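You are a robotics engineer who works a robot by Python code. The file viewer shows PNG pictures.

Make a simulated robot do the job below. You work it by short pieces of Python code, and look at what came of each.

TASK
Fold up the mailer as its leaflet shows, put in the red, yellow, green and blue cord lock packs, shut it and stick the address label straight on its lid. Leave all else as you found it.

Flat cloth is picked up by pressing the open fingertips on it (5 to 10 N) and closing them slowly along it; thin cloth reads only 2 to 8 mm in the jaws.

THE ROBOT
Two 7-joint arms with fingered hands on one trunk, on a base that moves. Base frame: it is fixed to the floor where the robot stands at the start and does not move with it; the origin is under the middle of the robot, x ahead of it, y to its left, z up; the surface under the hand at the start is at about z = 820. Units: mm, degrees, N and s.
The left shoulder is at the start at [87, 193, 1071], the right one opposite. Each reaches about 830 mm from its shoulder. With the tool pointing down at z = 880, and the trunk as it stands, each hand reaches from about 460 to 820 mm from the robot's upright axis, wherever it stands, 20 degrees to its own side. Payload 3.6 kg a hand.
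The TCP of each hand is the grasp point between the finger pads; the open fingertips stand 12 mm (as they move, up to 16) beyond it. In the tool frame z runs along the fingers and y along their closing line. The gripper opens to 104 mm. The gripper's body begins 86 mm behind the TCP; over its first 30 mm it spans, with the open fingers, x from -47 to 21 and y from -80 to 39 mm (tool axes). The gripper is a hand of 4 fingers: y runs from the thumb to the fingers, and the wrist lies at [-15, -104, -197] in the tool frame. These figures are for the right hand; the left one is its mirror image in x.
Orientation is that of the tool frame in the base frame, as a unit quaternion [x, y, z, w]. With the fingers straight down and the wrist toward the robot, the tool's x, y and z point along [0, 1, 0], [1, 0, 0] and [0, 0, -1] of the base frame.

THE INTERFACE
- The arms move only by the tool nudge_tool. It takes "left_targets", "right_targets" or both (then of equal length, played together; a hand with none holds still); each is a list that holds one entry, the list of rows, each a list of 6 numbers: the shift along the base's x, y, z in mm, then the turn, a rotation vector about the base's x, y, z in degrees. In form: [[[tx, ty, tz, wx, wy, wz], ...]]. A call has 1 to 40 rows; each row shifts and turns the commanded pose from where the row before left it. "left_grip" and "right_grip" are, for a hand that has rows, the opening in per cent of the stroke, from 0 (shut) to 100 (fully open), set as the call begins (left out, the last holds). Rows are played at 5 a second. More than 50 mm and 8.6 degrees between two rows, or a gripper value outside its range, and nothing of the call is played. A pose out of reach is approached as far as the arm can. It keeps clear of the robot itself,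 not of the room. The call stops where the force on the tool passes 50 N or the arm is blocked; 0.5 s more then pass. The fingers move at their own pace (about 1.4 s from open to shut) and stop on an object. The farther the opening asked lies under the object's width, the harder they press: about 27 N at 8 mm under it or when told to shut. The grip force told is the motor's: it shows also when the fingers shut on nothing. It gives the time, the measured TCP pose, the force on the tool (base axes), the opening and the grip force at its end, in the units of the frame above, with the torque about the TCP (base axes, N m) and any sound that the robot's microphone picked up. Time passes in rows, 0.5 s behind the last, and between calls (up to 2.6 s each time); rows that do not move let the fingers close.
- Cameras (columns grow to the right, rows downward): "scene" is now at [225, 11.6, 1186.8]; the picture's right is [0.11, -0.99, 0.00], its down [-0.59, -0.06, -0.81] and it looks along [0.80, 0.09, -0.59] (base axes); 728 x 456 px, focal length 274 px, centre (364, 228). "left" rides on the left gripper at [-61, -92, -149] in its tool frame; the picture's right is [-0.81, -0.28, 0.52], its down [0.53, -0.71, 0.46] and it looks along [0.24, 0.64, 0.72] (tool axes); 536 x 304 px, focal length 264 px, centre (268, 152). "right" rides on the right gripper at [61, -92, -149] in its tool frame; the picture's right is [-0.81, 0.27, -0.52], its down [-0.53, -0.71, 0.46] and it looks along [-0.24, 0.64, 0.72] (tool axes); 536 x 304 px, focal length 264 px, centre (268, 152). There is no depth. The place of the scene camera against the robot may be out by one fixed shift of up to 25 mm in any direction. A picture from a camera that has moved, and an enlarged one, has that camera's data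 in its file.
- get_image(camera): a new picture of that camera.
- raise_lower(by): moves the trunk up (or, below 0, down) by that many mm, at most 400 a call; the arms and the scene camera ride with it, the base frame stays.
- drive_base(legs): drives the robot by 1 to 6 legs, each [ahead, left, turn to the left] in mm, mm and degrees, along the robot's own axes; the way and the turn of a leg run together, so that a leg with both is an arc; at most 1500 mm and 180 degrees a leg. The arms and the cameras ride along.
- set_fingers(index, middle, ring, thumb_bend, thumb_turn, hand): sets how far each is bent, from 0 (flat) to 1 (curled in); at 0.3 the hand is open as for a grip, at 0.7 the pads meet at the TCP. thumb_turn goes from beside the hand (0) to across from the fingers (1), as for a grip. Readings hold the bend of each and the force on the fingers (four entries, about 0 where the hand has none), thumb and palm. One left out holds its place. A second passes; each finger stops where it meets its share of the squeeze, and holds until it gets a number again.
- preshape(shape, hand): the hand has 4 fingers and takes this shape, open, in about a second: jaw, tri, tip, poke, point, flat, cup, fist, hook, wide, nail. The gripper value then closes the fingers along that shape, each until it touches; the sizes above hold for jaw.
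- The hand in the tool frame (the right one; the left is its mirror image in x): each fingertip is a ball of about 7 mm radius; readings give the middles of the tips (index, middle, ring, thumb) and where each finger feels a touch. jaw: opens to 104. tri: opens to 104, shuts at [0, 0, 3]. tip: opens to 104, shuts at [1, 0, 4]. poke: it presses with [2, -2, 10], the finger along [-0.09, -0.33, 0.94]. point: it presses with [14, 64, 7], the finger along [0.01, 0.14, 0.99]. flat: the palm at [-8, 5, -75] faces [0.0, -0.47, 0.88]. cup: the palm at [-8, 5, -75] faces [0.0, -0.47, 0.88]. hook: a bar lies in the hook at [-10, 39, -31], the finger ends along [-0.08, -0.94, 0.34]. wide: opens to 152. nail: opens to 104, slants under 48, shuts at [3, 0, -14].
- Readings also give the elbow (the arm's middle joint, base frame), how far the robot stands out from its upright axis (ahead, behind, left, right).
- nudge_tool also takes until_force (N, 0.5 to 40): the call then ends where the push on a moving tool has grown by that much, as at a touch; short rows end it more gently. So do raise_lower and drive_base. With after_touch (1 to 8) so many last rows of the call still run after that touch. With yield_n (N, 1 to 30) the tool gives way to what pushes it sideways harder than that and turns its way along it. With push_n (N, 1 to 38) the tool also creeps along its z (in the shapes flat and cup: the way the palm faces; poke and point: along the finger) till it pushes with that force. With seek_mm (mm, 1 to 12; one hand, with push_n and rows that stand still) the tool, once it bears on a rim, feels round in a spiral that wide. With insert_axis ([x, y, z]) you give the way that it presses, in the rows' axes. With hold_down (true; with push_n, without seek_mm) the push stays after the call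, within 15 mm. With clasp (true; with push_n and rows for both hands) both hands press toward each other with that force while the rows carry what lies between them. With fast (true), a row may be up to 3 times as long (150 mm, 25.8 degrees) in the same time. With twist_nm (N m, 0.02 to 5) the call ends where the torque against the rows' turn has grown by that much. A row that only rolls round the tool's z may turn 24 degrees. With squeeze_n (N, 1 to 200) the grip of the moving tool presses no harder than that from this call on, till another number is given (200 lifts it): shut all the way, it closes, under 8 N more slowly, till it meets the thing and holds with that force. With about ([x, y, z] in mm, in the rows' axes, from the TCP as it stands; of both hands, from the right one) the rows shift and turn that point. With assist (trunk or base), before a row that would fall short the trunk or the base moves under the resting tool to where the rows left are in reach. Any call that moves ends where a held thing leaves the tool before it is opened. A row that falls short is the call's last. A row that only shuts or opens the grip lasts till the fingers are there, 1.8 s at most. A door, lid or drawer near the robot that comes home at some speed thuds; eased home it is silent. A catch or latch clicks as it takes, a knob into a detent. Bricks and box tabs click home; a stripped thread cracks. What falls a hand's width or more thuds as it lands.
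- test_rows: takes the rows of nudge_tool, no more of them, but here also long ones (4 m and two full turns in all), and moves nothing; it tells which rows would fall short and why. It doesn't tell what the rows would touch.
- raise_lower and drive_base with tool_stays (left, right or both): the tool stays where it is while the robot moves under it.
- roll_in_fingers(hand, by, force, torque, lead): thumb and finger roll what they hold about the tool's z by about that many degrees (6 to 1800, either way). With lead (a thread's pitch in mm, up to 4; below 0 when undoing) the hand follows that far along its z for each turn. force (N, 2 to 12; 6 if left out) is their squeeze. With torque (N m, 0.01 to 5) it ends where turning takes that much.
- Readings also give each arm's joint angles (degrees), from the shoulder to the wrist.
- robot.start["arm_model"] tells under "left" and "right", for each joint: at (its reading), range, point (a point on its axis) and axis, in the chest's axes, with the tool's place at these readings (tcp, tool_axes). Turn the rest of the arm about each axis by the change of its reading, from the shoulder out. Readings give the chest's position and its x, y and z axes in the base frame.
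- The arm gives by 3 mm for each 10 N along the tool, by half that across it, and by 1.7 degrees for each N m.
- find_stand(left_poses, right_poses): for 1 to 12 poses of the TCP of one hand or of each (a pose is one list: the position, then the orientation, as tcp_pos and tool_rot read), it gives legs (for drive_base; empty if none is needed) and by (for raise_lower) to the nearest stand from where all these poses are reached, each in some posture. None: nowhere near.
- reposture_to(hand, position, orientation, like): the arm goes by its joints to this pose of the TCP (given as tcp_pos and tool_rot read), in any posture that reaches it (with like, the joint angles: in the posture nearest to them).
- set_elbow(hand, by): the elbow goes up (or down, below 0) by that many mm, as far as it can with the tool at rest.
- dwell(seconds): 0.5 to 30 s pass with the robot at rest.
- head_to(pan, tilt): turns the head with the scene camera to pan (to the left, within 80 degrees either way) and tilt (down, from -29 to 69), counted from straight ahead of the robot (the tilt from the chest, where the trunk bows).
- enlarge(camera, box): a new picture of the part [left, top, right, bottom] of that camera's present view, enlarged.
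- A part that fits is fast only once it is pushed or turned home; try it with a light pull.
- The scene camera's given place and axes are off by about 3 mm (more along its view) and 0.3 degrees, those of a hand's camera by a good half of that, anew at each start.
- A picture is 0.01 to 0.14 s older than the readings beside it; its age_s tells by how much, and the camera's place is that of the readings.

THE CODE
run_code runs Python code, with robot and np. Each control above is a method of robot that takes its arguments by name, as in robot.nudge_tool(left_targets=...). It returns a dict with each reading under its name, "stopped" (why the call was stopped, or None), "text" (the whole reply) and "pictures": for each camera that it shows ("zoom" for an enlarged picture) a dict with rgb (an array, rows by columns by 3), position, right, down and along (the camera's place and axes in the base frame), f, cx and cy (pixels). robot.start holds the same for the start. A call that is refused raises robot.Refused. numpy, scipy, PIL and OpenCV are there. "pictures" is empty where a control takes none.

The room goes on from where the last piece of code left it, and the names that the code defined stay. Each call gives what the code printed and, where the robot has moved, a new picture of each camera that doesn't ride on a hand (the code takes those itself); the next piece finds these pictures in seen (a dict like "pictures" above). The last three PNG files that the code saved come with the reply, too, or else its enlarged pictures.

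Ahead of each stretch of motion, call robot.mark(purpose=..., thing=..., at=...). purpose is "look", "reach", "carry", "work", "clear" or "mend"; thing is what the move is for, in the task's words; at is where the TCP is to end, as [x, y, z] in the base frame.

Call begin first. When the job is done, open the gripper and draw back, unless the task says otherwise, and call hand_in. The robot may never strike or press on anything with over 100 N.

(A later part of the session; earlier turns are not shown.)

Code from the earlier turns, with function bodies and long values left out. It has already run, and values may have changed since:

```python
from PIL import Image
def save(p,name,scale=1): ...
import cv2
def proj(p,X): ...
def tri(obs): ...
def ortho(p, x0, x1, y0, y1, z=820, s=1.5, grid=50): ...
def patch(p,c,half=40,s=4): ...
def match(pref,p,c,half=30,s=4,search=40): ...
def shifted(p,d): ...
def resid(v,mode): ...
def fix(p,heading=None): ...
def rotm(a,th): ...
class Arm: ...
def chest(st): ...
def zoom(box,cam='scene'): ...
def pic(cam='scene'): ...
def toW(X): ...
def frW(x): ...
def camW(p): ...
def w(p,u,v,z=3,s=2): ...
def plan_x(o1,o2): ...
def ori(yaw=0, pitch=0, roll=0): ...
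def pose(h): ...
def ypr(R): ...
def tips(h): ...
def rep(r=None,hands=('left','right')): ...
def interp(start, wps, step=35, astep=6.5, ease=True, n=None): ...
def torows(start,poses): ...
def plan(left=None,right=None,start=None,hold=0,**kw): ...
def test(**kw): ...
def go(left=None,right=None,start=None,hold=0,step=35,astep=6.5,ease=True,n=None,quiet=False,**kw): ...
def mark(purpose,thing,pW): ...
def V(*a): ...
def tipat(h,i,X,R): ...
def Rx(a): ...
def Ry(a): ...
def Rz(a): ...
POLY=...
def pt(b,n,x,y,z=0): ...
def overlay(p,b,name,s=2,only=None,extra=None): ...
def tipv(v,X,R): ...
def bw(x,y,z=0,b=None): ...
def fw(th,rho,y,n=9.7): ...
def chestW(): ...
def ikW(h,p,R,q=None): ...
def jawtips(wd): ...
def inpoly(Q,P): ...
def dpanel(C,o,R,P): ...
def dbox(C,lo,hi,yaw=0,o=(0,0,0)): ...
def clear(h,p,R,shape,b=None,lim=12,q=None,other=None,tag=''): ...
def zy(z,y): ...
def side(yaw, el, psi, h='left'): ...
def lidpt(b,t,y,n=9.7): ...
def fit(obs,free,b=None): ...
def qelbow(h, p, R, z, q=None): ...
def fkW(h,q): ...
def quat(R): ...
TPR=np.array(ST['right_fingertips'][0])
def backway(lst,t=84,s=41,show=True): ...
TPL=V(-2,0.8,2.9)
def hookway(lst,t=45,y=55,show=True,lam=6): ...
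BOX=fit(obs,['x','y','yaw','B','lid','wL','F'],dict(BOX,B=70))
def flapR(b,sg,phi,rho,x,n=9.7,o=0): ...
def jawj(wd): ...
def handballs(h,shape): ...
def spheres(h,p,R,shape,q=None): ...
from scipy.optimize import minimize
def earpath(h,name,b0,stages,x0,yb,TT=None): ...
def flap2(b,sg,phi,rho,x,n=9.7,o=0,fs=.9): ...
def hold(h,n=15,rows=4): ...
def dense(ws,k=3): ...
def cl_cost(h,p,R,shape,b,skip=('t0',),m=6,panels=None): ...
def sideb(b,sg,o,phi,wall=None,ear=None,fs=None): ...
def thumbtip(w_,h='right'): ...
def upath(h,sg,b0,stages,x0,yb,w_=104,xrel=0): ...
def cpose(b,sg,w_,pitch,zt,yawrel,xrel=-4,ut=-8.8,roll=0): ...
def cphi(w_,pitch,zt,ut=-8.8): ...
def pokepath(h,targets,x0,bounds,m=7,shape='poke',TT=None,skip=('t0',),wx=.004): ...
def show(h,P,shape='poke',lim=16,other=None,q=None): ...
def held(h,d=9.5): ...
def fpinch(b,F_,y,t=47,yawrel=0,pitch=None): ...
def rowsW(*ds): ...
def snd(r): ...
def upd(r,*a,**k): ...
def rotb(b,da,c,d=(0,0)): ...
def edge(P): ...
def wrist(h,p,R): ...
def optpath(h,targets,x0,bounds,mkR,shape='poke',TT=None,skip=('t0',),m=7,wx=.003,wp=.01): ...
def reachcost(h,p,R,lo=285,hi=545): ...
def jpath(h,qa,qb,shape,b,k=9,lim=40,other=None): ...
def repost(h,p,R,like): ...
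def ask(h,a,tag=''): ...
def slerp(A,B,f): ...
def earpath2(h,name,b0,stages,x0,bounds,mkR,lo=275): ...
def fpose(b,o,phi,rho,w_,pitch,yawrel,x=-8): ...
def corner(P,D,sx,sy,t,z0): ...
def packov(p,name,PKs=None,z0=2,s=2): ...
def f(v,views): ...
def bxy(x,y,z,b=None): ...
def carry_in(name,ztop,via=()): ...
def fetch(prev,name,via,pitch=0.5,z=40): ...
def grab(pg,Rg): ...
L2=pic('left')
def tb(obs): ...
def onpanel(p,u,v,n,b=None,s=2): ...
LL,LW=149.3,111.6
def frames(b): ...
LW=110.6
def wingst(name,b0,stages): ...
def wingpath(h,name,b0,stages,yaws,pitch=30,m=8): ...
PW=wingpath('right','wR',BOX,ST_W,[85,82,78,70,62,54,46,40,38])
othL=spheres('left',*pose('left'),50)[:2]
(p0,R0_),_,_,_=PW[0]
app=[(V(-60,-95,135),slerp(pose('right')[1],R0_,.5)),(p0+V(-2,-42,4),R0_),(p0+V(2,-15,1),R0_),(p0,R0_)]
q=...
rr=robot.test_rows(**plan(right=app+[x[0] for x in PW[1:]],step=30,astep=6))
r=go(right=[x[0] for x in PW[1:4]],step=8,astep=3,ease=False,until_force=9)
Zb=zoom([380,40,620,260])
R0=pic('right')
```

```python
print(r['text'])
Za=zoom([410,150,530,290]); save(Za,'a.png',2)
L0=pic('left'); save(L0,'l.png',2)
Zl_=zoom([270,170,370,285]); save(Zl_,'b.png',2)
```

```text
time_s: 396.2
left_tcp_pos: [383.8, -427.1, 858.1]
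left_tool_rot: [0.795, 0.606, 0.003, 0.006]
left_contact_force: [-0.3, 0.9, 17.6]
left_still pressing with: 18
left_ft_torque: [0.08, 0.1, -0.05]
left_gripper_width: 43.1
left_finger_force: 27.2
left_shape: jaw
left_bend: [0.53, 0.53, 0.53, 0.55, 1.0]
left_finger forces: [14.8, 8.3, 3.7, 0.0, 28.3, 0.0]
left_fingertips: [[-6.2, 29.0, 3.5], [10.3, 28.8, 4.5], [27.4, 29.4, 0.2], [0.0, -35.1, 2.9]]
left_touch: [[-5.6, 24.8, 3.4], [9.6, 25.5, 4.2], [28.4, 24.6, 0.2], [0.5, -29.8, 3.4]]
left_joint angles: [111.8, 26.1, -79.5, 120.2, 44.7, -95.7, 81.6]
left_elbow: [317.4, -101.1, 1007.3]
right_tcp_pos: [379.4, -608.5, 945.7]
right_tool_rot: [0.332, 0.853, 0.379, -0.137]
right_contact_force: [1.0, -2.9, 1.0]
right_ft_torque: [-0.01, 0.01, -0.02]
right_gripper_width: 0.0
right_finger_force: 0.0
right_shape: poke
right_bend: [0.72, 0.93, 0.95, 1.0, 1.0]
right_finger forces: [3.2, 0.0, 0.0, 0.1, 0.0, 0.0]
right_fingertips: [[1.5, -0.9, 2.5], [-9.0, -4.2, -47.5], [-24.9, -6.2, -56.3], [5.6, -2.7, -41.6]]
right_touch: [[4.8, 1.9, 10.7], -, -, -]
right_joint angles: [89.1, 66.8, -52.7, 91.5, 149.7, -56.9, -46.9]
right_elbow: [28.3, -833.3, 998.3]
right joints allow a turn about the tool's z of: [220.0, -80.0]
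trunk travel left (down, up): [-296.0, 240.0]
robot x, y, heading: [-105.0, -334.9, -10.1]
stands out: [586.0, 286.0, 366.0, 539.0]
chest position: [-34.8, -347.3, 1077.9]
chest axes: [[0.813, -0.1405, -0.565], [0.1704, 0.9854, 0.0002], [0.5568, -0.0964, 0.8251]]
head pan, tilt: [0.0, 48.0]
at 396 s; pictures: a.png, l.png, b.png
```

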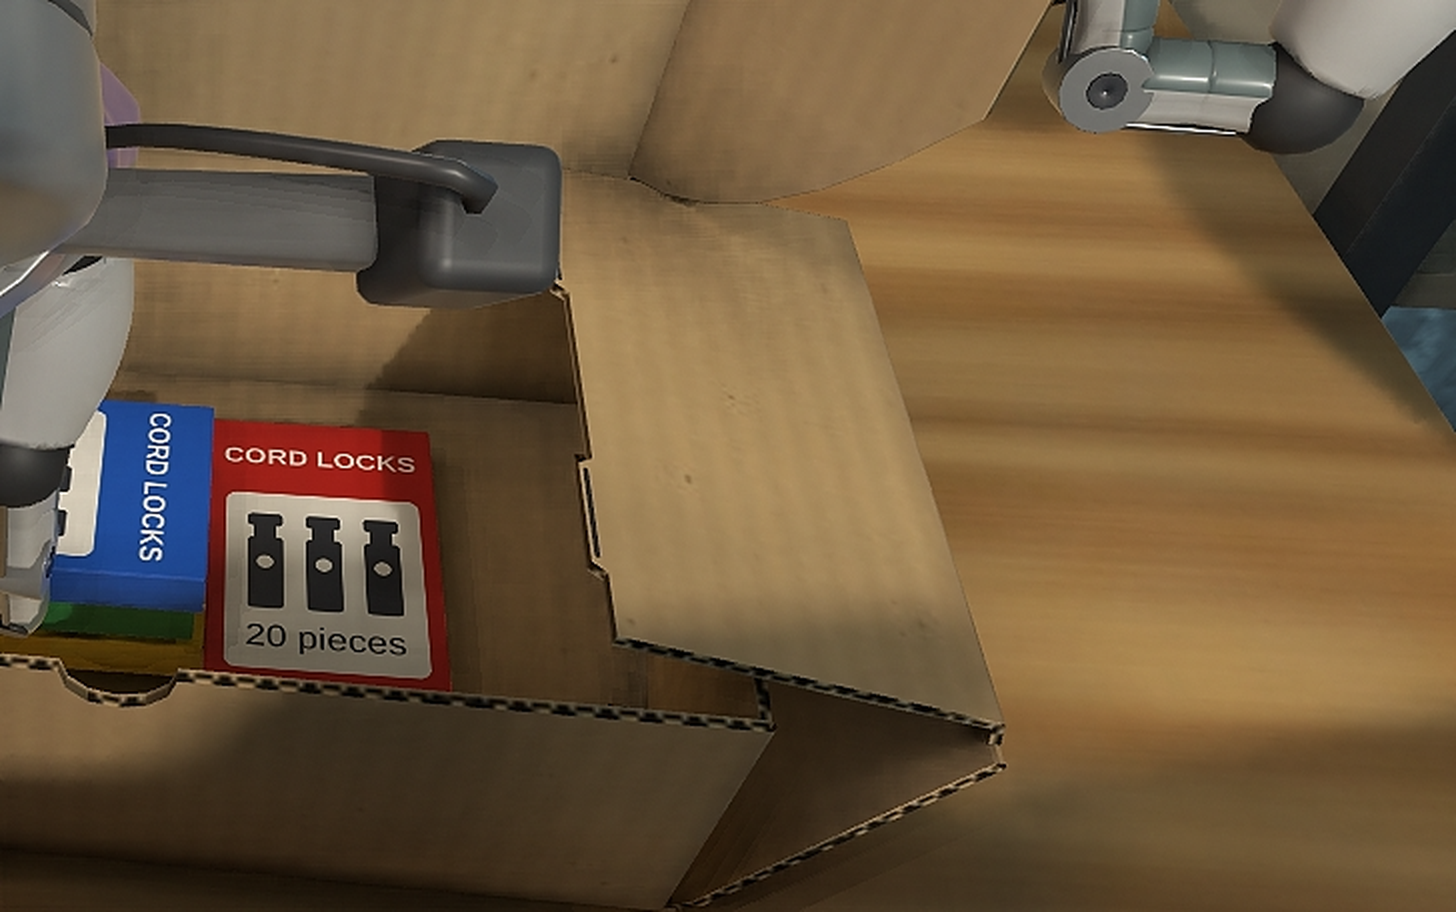

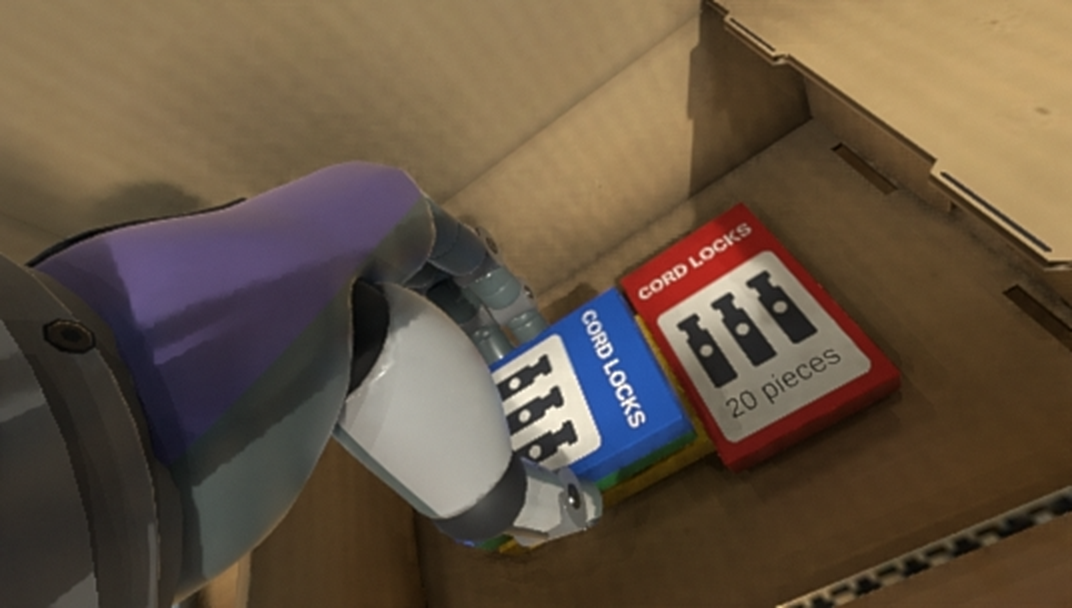

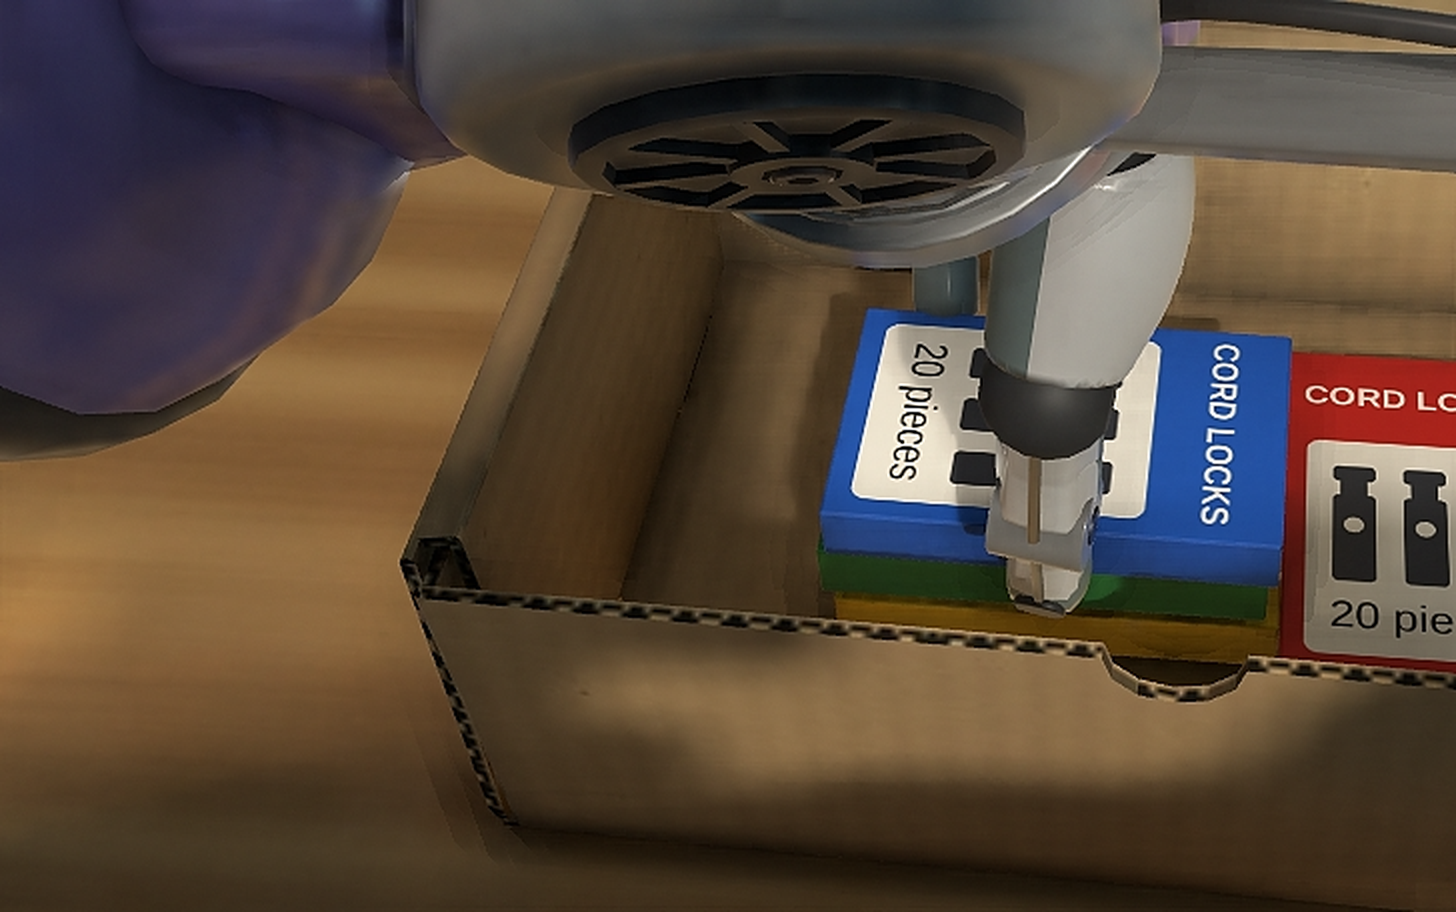

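```python
for k in ('iR','sR','oR','eBR','eFR','base','B'): print(k,POLY[k])
Lz=zoom([400,40,536,180],'left'); save(Lz,'l.png',2.6)
Zt=zoom([440,180,480,260]); save(Zt,'a.png',2)
Zl_=zoom([285,190,335,250]); save(Zl_,'b.png',2)
```

```text
iR [(-73.3, 0), (73.3, 0), (70.7, -73.8), (55, -73.8), (52, -77.4), (27, -77.4), (24, -73.8), (-24, -73.8), (-27, -77.4), (-52, -77.4), (-55, -73.8), (-70.7, -73.8)]
sR [(-73.5, 0), (73.5, 0), (73.5, -5.7), (-73.5, -5.7)]
oR [(-77.4, 0), (77.4, 0), (77.4, -75.8), (-77.4, -75.8)]
eBR [(3.3, 0), (3.3, -69), (6.7, -72.3), (57, -72), (69.5, -47.5), (72, 0)]
eFR [(-3.3, 0), (-3.3, -69), (-6.7, -72.3), (-57, -72), (-69.5, -47.5), (-72, 0)]
base [(-76.3, -121.2), (76.3, -121.2), (76.3, 121.2), (-76.3, 121.2)]
B [(0, -118.6), (75.2, -118.6), (75.2, 118.6), (0, 118.6)]
at 396 s; pictures: l.png, a.png, b.png
```

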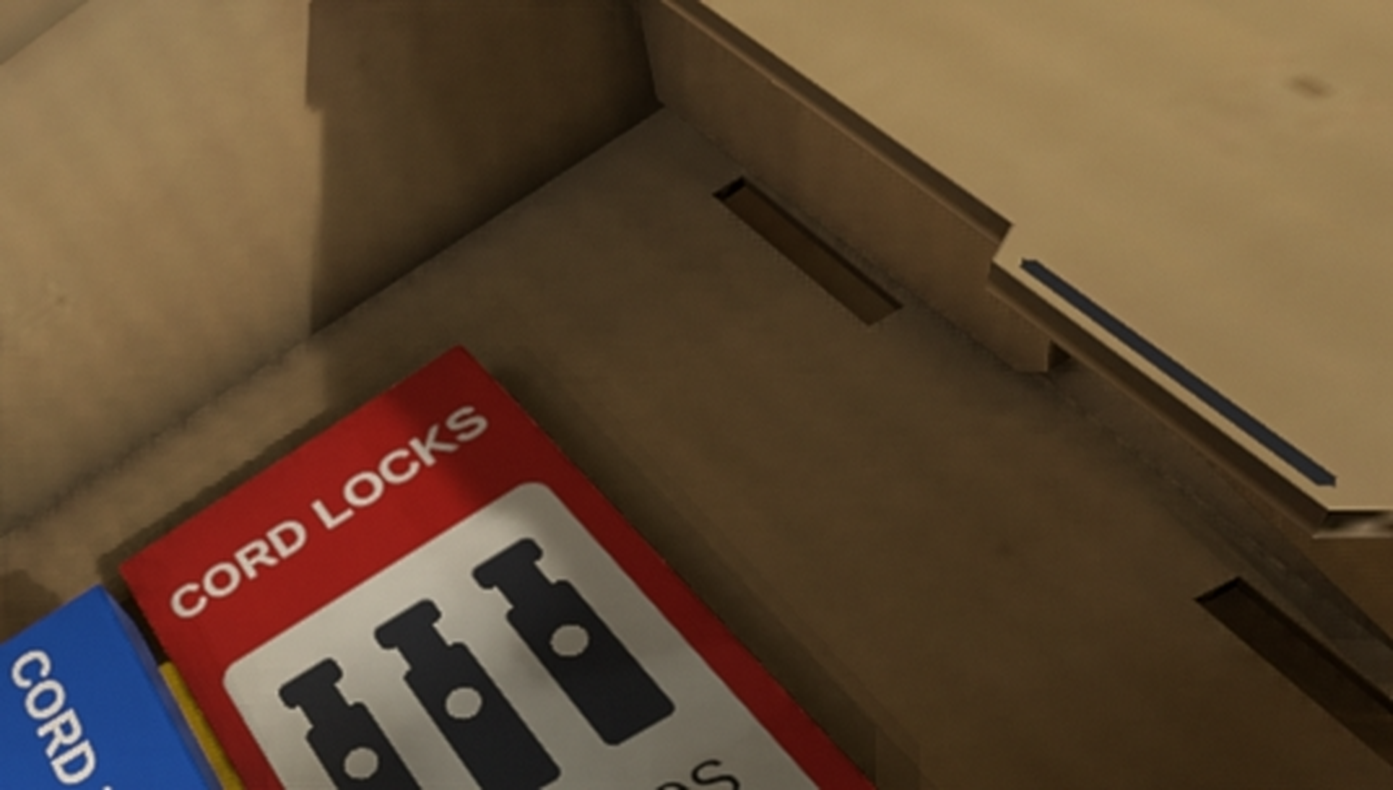

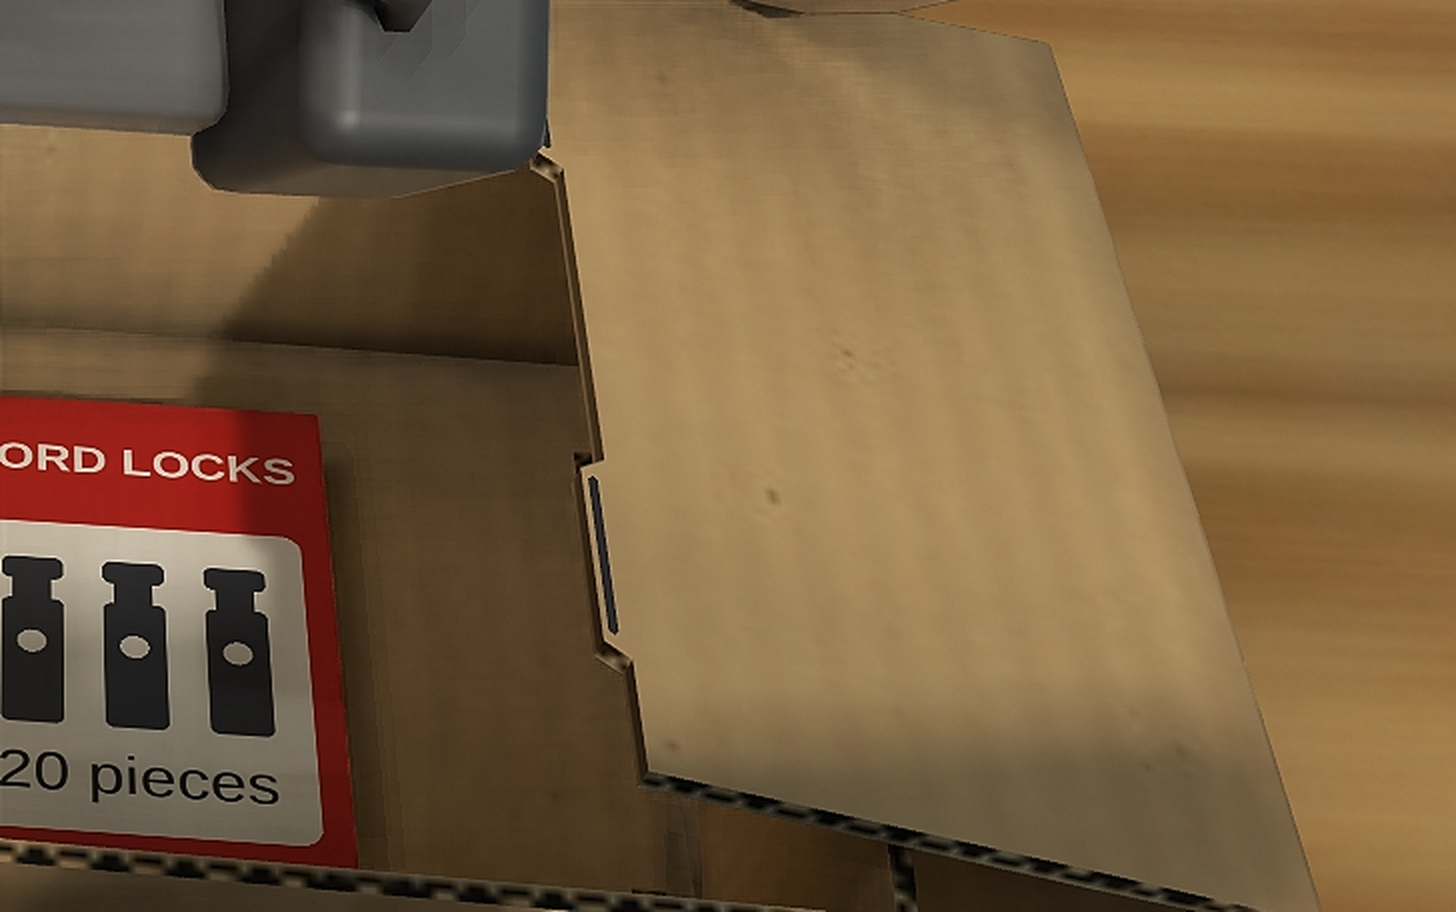

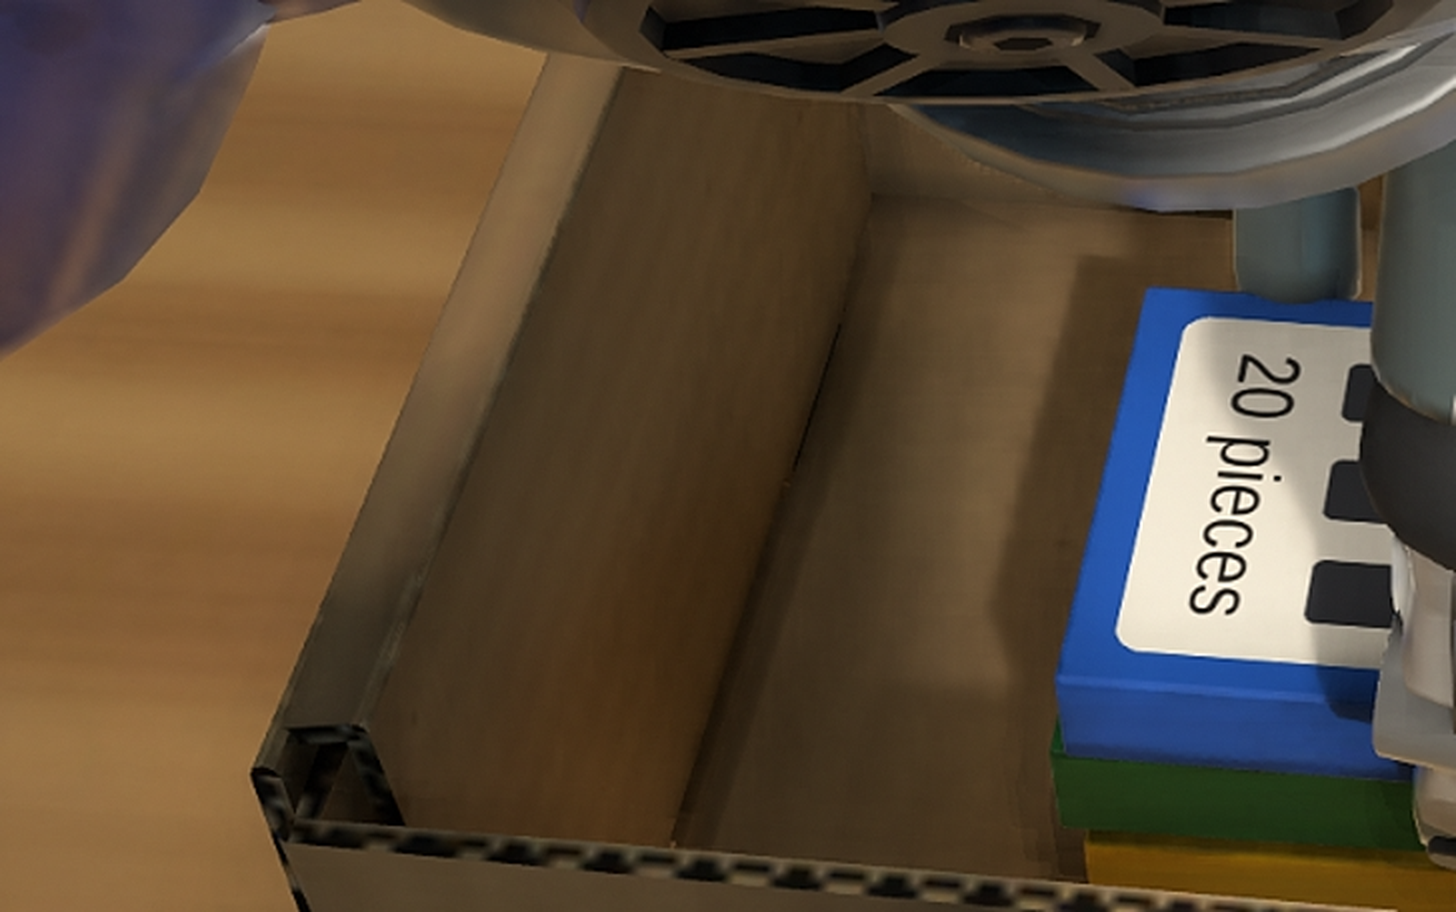

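```python
im=np.asarray(L2['rgb']).astype(np.uint8)[40:170,390:536]; im=cv2.resize(im,None,fx=7,fy=7,interpolation=cv2.INTER_CUBIC); Image.fromarray(np.clip(im*1.7,0,255).astype(np.uint8)).save('l.png')
b=dict(BOX); b.update(B=90,lid=8,wR=40,oR=62,sR=55,iR=55)
ob=[(Za,1003,767,'oR',-77.4,-75.8),(Za,1002,727,'iR',-73.3,0,-1.3),(Za,614,638,'iR',-70.7,-73.8,-1.3),(Za,848,221,'iR',73.3,0,-1.3),(Za,578,459,'iR',-27,-77.4,-1.3),(Za,590,570,'iR',-52,-77.4,-1.3),
(Za,773,728,'F',-75.2,-118.6),(Za,670,908,'oR',-77.4,0),(Za,985,118,'wR',66,-65.5),(Za,632,179,'wR',0,0),(Zb,857,373,'wR',119,-65.5),(Zb,684,165,'lid',LL+1,-LW-2),
(L0,932,176,'iR',-27,-77.4,-1.3),(L0,1055,262,'iR',-52,-77.4,-1.3),(L0,712,5,'iR',52,-77.4,-1.3),(L0,773,57,'iR',27,-77.4,-1.3),
(R0,606,570,'iR',73.3,0,-1.3),(R0,172,465,'iR',-70.7,-73.8,-1.3),(R0,462,220,'wR',119,-65.5),(R0,538,113,'lid',LL+1,-LW-2),(R0,108,536,'F',-75.2,-118.6)]
b=fit(ob,['x','y','yaw','F','B','lid','wR','oR','sR','iR'],b); BM=b
overlay(Za,b,'a.png'); overlay(R0,b,'r.png')
```

```text
{'x': -67.3, 'y': 127.1, 'yaw': -7.1, 'F': 84.2, 'B': 91.0, 'lid': 6.6, 'wR': 42.4, 'oR': 54.1, 'sR': 60.2, 'iR': 55.8} res mm [0.9, 1.1, 0.2, 1.4, 1.1, 2.8, 0.4, 0.7, 0.7, 1.2, 3.3, 3.4, 3.0, 1.7, 11.5, 4.5, 7.0, 1.1, 0.9, 3.1, 1.8]
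at 396 s; pictures: l.png, a.png, r.png
```

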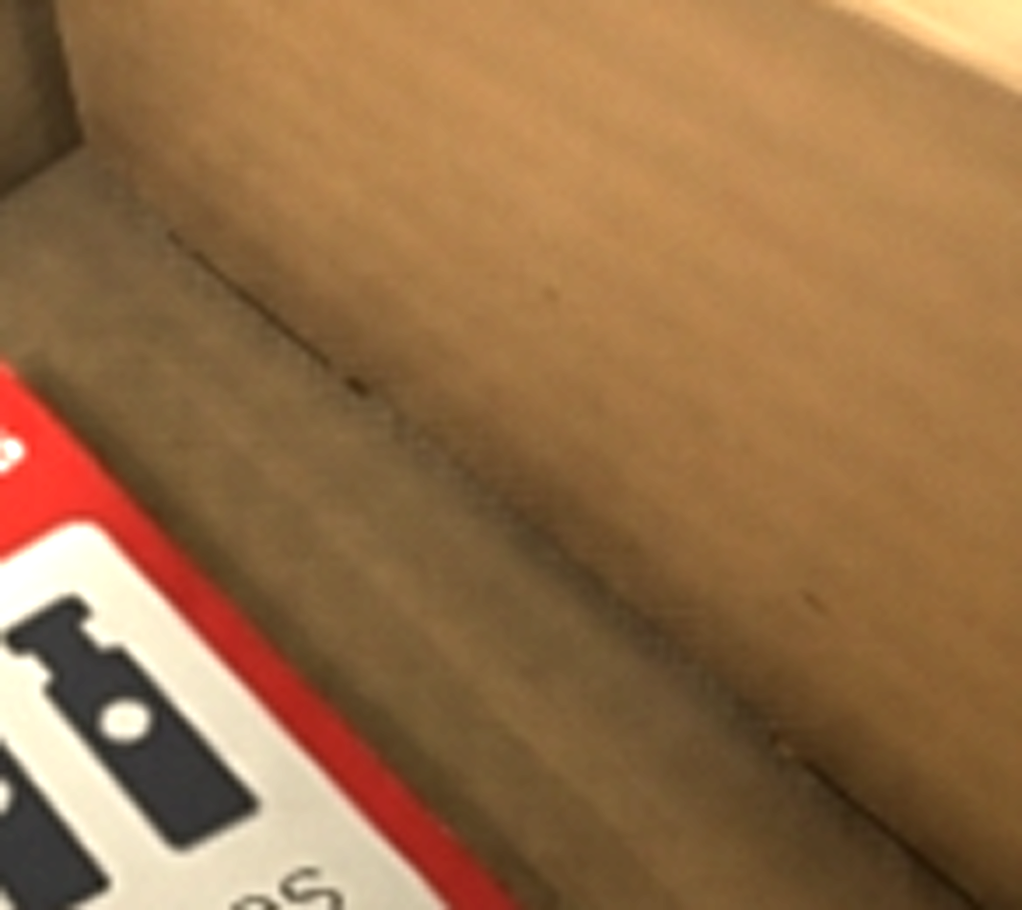

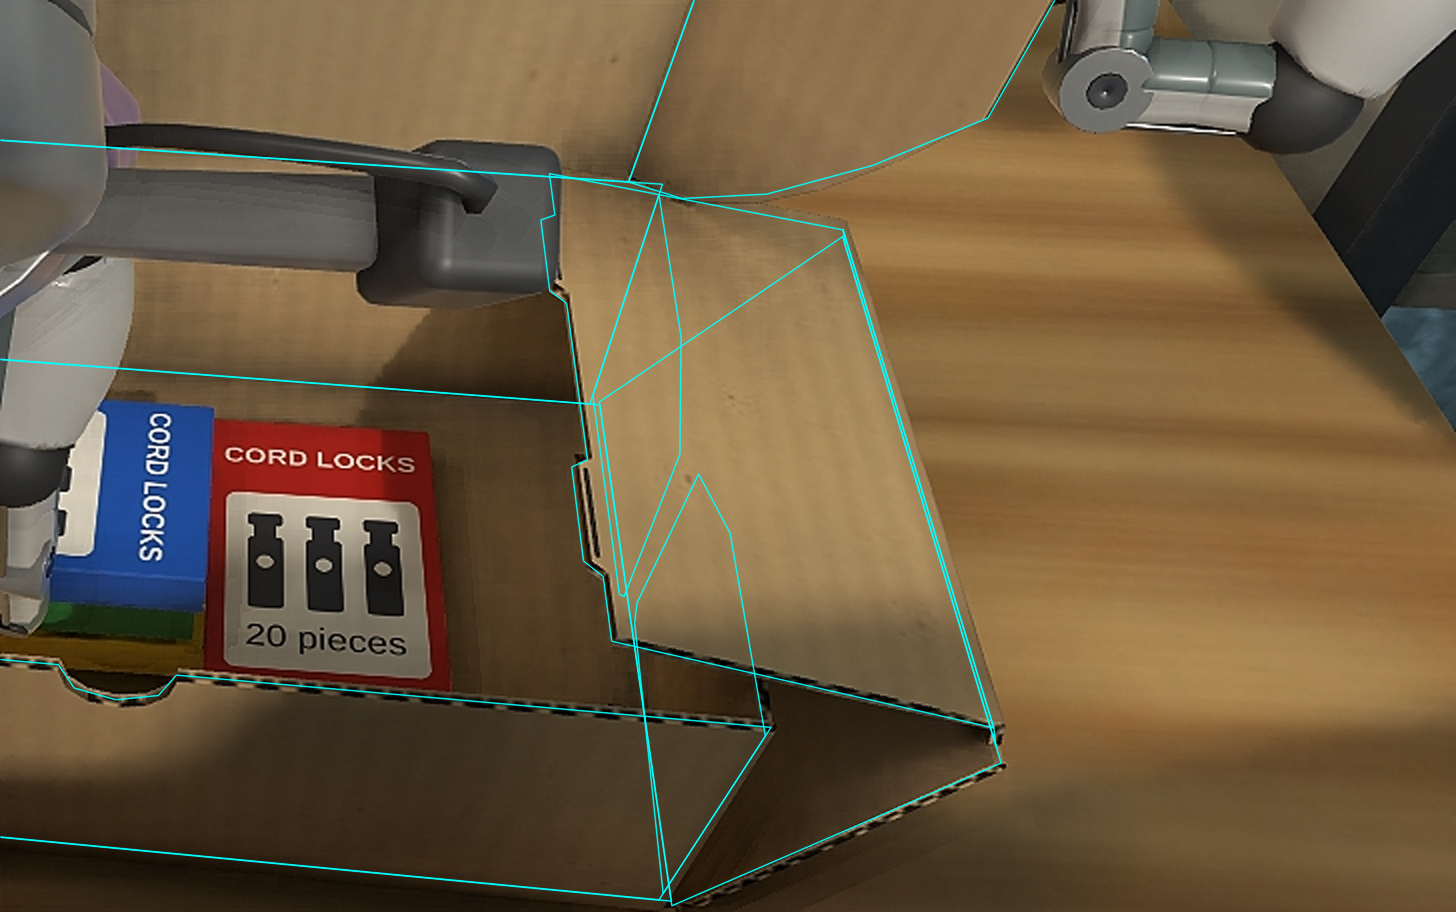

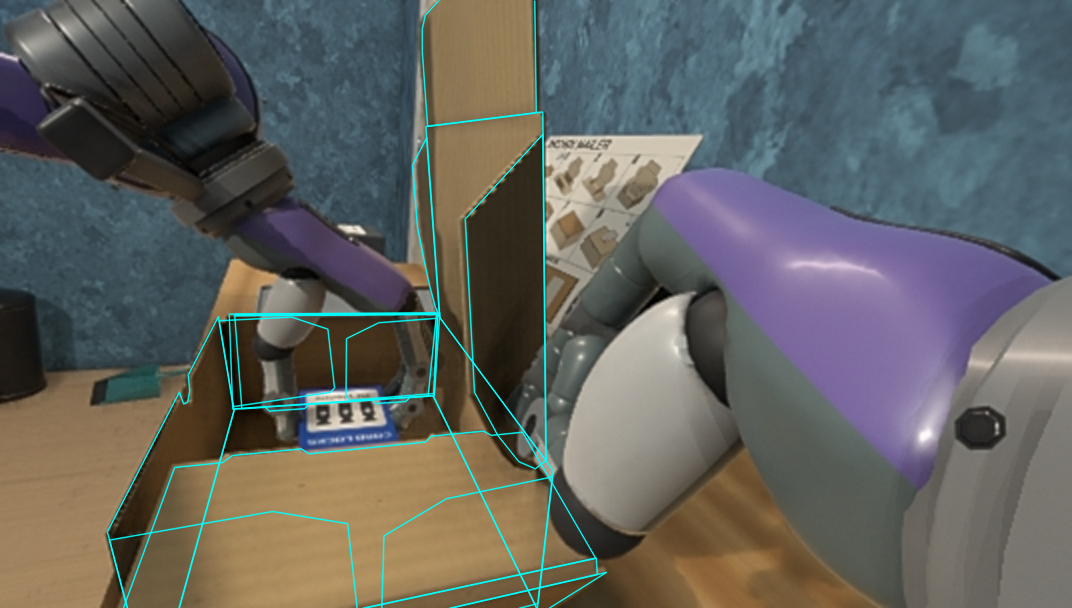

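```python
def desc(x):
    try:
        if isinstance(x,tuple) and len(x)==2 and np.shape(x[1])==(3,3): return ('p',np.round(x[0]).tolist(),np.round(ypr(x[1])).tolist())
        if isinstance(x,dict): return {k:round(v) for k,v in x.items() if k in('x','y','yaw','oL','sL','iL','oR','sR','iR','F','B')}
        if isinstance(x,(tuple,list)): return [desc(y) for y in x]
        return np.round(x,1).tolist()
    except Exception as e: return str(x)[:40]
for nme in ('CS','UL','DR','WG','BK','WO'):
    print(nme)
    for x in globals()[nme]: print('  ',desc(x))
```

```text
CS
   [104, 72, 56, 78, -7]
   [50, 70, 57, 79, -7.5]
   [50, 42, 58, 81, -7.5]
   [50, 25, 59, 84, -7.5]
   [50, 9, 55, 87, -7.5]
   [34, 8, 41, 88, -7.8]
   [19, 7, 29, 89, -7.8]
UL
   [('p', [-199.0, 165.0, 51.0], [-76.0, 82.0, 5.0]), {'x': -110, 'y': -6, 'yaw': 9, 'F': 84, 'B': 82, 'oL': 0, 'oR': 89, 'sL': 43, 'sR': 90, 'iL': 4, 'iR': 90}, [-75.9, 82.0, 4.8], [-195.5, 172.5, -7.5]]
   [('p', [-199.0, 164.0, 63.0], [-76.0, 82.0, 5.0]), {'x': -110, 'y': -6, 'yaw': 9, 'F': 84, 'B': 82, 'oL': 10, 'oR': 89, 'sL': 43, 'sR': 90, 'iL': 4, 'iR': 90}, [-76.0, 82.0, 4.8], [-195.3, 171.0, 4.1]]
   [('p', [-190.0, 161.0, 79.0], [-74.0, 82.0, 3.0]), {'x': -110, 'y': -6, 'yaw': 9, 'F': 84, 'B': 82, 'oL': 25, 'oR': 89, 'sL': 43, 'sR': 90, 'iL': 4, 'iR': 90}, [-74.2, 82.0, 2.9], [-188.6, 167.2, 20.4]]
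   [('p', [-174.0, 147.0, 96.0], [-73.0, 79.0, 2.0]), {'x': -110, 'y': -6, 'yaw': 9, 'F': 84, 'B': 82, 'oL': 45, 'oR': 89, 'sL': 43, 'sR': 90, 'iL': 4, 'iR': 90}, [-72.8, 78.6, 2.1], [-174.9, 156.7, 38.3]]
   [('p', [-155.0, 128.0, 111.0], [-72.0, 76.0, 2.0]), {'x': -110, 'y': -6, 'yaw': 9, 'F': 84, 'B': 82, 'oL': 68, 'oR': 89, 'sL': 43, 'sR': 90, 'iL': 4, 'iR': 90}, [-71.6, 76.1, 1.5], [-157.3, 140.1, 52.8]]
   [('p', [-140.0, 107.0, 115.0], [-71.0, 74.0, 1.0]), {'x': -110, 'y': -6, 'yaw': 9, 'F': 84, 'B': 82, 'oL': 90, 'oR': 89, 'sL': 43, 'sR': 90, 'iL': 4, 'iR': 90}, [-70.9, 74.1, 1.0], [-143.2, 120.5, 57.4]]
DR
   [('p', [-164.0, 220.0, 64.0], [-65.0, 70.0, 0.0]), {'x': -106, 'y': -5, 'yaw': 7, 'F': 84, 'B': 82, 'oL': 50, 'oR': 89, 'sL': -6, 'sR': 90, 'iL': -1, 'iR': 90}]
   [('p', [-160.0, 188.0, 84.0], [-65.0, 70.0, 0.0]), {'x': -106, 'y': -5, 'yaw': 7, 'F': 84, 'B': 82, 'oL': 65, 'oR': 89, 'sL': -3, 'sR': 90, 'iL': 0, 'iR': 90}]
   [('p', [-155.0, 156.0, 92.0], [-66.0, 71.0, 0.0]), {'x': -106, 'y': -5, 'yaw': 7, 'F': 84, 'B': 82, 'oL': 78, 'oR': 89, 'sL': 2, 'sR': 90, 'iL': 0, 'iR': 90}]
   [('p', [-151.0, 126.0, 92.0], [-67.0, 72.0, 0.0]), {'x': -106, 'y': -5, 'yaw': 7, 'F': 84, 'B': 82, 'oL': 90, 'oR': 89, 'sL': 7, 'sR': 90, 'iL': 1, 'iR': 90}]
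   [('p', [-149.0, 113.0, 90.0], [-69.0, 69.0, 0.0]), {'x': -106, 'y': -5, 'yaw': 7, 'F': 84, 'B': 82, 'oL': 91, 'oR': 89, 'sL': 22, 'sR': 90, 'iL': 2, 'iR': 90}]
WG
   [('p', [-86.0, 141.0, 156.0], [-60.0, 46.0, 18.0]), {'x': -106, 'y': -5, 'yaw': 7, 'F': 84, 'B': 82, 'oL': 53, 'oR': 89, 'sL': -7, 'sR': 90, 'iL': 0, 'iR': 90}, [-59.7, 46.4, 18.0], [-61.5, 148.6, 171.5]]
   [('p', [-67.0, 155.0, 156.0], [-61.0, 48.0, 14.0]), {'x': -106, 'y': -5, 'yaw': 7, 'F': 84, 'B': 82, 'oL': 53, 'oR': 89, 'sL': -7, 'sR': 90, 'iL': 0, 'iR': 90}, [-60.8, 47.5, 13.7], [-42.1, 162.4, 169.3]]
   [('p', [-45.0, 161.0, 153.0], [-62.0, 48.0, 10.0]), {'x': -106, 'y': -5, 'yaw': 7, 'F': 84, 'B': 82, 'oL': 53, 'oR': 89, 'sL': -7, 'sR': 90, 'iL': 0, 'iR': 90}, [-61.7, 48.4, 10.4], [-19.1, 168.4, 165.2]]
BK
   ('p', [-132.0, 122.0, 115.0], [-73.0, 73.0, 0.0])
   ('p', [-128.0, 136.0, 113.0], [-73.0, 72.0, 0.0])
   ('p', [-123.0, 150.0, 106.0], [-73.0, 70.0, 0.0])
WO
   ('p', [-67.0, 155.0, 156.0], [-61.0, 48.0, 14.0])
   ('p', [-92.0, 165.0, 167.0], [-62.0, 50.0, 14.0])
   ('p', [-140.0, 242.0, 170.0], [-64.0, 58.0, 4.0])
   ('p', [-170.0, 282.0, 118.0], [-65.0, 66.0, 0.0])
   ('p', [-170.0, 268.0, 68.0], [-65.0, 70.0, 0.0])
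   ('p', [-166.0, 238.0, 59.0], [-65.0, 70.0, 0.0])
at 396 s; pictures: none, as the robot has not moved
```

```python
BOX.update(BM); BOX.update(oR=54,sR=60,iR=56)
o,Rw=frames(BOX)['wR']; print('tip in wing frame',np.round(Rw.T@(tips('right')[0]-o),1))
ST2=[(60,88.5,6,50,41,0),(78,85.5,5,49,40,0),(98,83.5,4,48,39,0),(120,82.5,3,48,40,0),(138,82,2,49,43,0),(152,81.5,0,50,46,0),(160,81.5,-1,50,47,0)]
PW=wingpath('right','wR',BOX,ST2,[66,61,54,47,42,38,36],pitch=38)
othL=spheres('left',*pose('left'),50)[:2]
show('right',PW,lim=22,other=othL)
rr=robot.test_rows(**plan(right=[x[0] for x in PW],step=30,astep=6)); print(rr['text'])
```

```text
tip in wing frame [ 51.4 -43.   -6.4]
[72. 54. 16.][-42. -16. 124.] r p [-40, -19, 125] q [75, 66, -43, 94, 162, -53, -72]  t0/wR:-1 f0/wR:7
[67. 57. 17.][-39.  -5. 125.] r p [-38, -8, 126] q [65, 65, -34, 100, 162, -44, -73]  t0/wR:-1 f0/wR:8 f1/wR:21
[59. 57. 14.][-35.   8. 126.] r p [-34, 5, 126] q [60, 67, -31, 109, 162, -29, -77]  t0/wR:-1 f0/wR:8 f1/wR:16
[50. 56. 11.][-29.  23. 127.] r p [-29, 20, 128] q [59, 69, -32, 117, 159, -14, -77]  t0/wR:-1 f0/wR:8 f1/wR:11 f2/wR:20
[43. 54.  7.][-21.  36. 128.] r p [-22, 33, 129] q [70, 72, -46, 124, 155, 3, -75]  t0/wR:-1 f1/wR:8 f0/wR:8 f2/wR:14 f2/lid:18
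[37. 54.  5.][-11.  45. 130.] r p [-12, 42, 131] q [82, 71, -60, 127, 157, 15, -79]  t0/wR:-1 f1/wR:8 f0/wR:8 f2/wR:11 f2/lid:17
[33. 53.  3.][ -5.  49. 129.] r p [-6, 46, 130] q [87, 70, -66, 129, 161, 22, -84]  t0/wR:-1 f1/wR:8 f0/wR:9 f2/wR:10 f2/lid:16 t0/lid:18 f1/lid:20
every row is in reach
right fingertips at the last pose, as now bent (base frame): [[425.0, -540.0, 947.0], [391.0, -569.0, 973.0], [390.0, -587.0, 975.0], [390.0, -553.0, 971.0]]
at 396 s; pictures: scene
```

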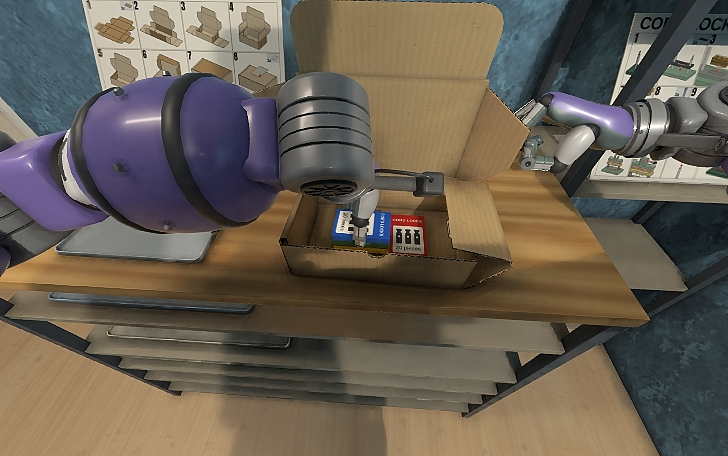

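```python
def wingpath(h,name,b0,stages,yaws,pitch=30,m=8,xs=None,roll=0,yw0=None):
    TT=TPR if h=='right' else TPL; out=[]; x=xs; ywp=yw0
    for (X,b),yw in zip(wingst(name,b0,stages),yaws):
        x0=V(yw,pitch,roll); xp=x0 if x is None else x+V(yw-ywp,0,0); ywp=yw
        mk=lambda v: tipv(TT,X,ori(*v))
        def f(v):
            p,R=mk(v); return cl_cost(h,p,R,'poke',b,skip=('t0',),m=m)+reachcost(h,p,R)+.01*((v-xp)**2).sum()+.003*((v-x0)**2).sum()
        x=minimize(f,xp,method='L-BFGS-B',bounds=[(-120,120),(0,75),(-40,40)],options=dict(eps=.3,maxfun=400)).x
        out.append((mk(x),b,x.copy(),X))
    return out
PW=wingpath('right','wR',BOX,ST2,[64,60,54,48,43,39,37],pitch=42,m=7,xs=V(67,39.4,29),roll=22,yw0=67)
clear('right',*pose('right'),'poke',BOX,lim=22,other=othL)
show('right',PW,lim=22,other=othL)
rr=robot.test_rows(**plan(right=[x[0] for x in PW],step=30,astep=6)); print(rr['text'])
```

```text
r p [-40, -26, 126] q [89, 66, -53, 91, 149, -57, -47]  t0/wR:-4 f0/wR:4 th/wR:12 t3/wR:17
[64. 41. 29.][-42. -16. 124.] r p [-40, -19, 125] q [86, 69, -52, 96, 151, -49, -47]  t0/wR:-1 f0/wR:7 th/wR:20
[59. 45. 30.][-39.  -5. 125.] r p [-38, -8, 126] q [81, 71, -50, 103, 154, -38, -49]  t0/wR:-1 f0/wR:7 f1/wR:20
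[52. 47. 30.][-35.   8. 126.] r p [-34, 5, 126] q [77, 74, -49, 111, 156, -23, -51]  t0/wR:-1 f0/wR:7 f1/wR:15 f1/lid:19
[45. 50. 28.][-29.  23. 127.] r p [-29, 20, 127] q [75, 74, -50, 119, 155, -7, -52]  t0/wR:-1 f0/wR:7 f1/wR:9 f1/lid:13 f2/wR:20
[37. 52. 27.][-21.  36. 128.] r p [-22, 33, 129] q [77, 74, -56, 126, 154, 10, -54]  t0/wR:-1 f1/wR:7 f0/wR:7 f1/lid:13 f2/wR:14 f2/lid:17
[31. 55. 25.][-11.  45. 130.] r p [-12, 42, 130] q [79, 70, -60, 129, 154, 25, -59]  t0/wR:-1 f1/wR:7 f0/wR:8 f2/wR:12 f1/lid:14 f2/lid:14
[27. 56. 23.][ -5.  49. 129.] r p [-6, 46, 129] q [80, 68, -61, 131, 153, 32, -62]  t0/wR:-1 f1/wR:7 f0/wR:8 f2/wR:10 f2/lid:13 f1/lid:14 t0/lid:18
every row is in reach
right fingertips at the last pose, as now bent (base frame): [[425.0, -540.0, 947.0], [389.0, -573.0, 965.0], [385.0, -590.0, 961.0], [390.0, -557.0, 969.0]]
at 396 s; pictures: scene
```

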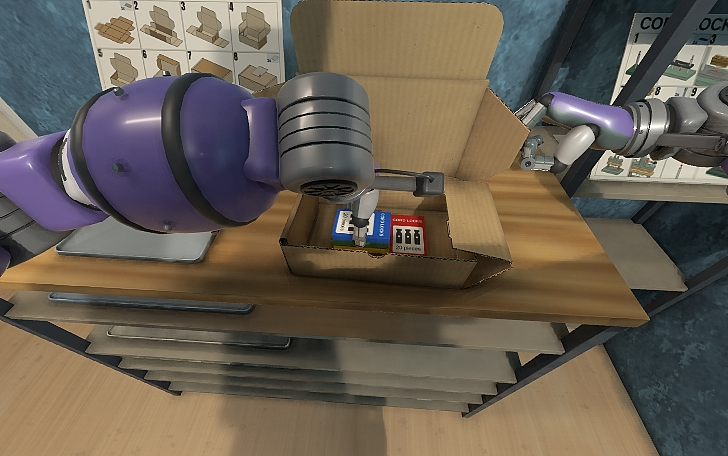

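```python
r=go(right=[x[0] for x in PW[:4]],step=6,astep=3,ease=False,until_force=6,hold=2)
Zb=zoom([380,40,620,290]); overlay(Zb,PW[3][1],'o.png',only=['wR','lid','B','F','oR','iR'])
R0=pic('right'); overlay(R0,PW[3][1],'r.png',only=['wR','lid','B','oR'])
Zl_=zoom([285,190,335,250]); save(Zl_,'b.png',2)
```

```text
t 399.0 stopped: None {'left_mean force': [-0.5, 1.3, 17.22], 'left_still pressing with': 18, 'left_touch': [[-5.7, 24.8, 3.5], [10.0, 25.5, 4.0], [28.2, 24.7, 0.2], [0.5, -30.0, 3.2]], 'right_mean force': [-0.73, -2.56, -0.32], 'right_touch': [[6.0, -3.6, 8.9], None, None, None], "right joints allow a turn about the tool's z of": [0.0, -180.0]}
  right p [-31.5  18.6 126.1] ypr [45.  49.8 28.3] F [ 0.1 -3.6  1.1] w 0.0 ff [2.5, 0.1, 0.0, 0.1, 0.1, 0.0] q [65, 72, -39, 119, 136, -9, -34]
     tips [[-36.3, 19.1, 124.4], [-44.3, -23.8, 146.0], [-38.6, -40.7, 142.2], [-50.4, -9.9, 150.6]]
at 399 s; pictures: scene, o.png, r.png, b.png
```

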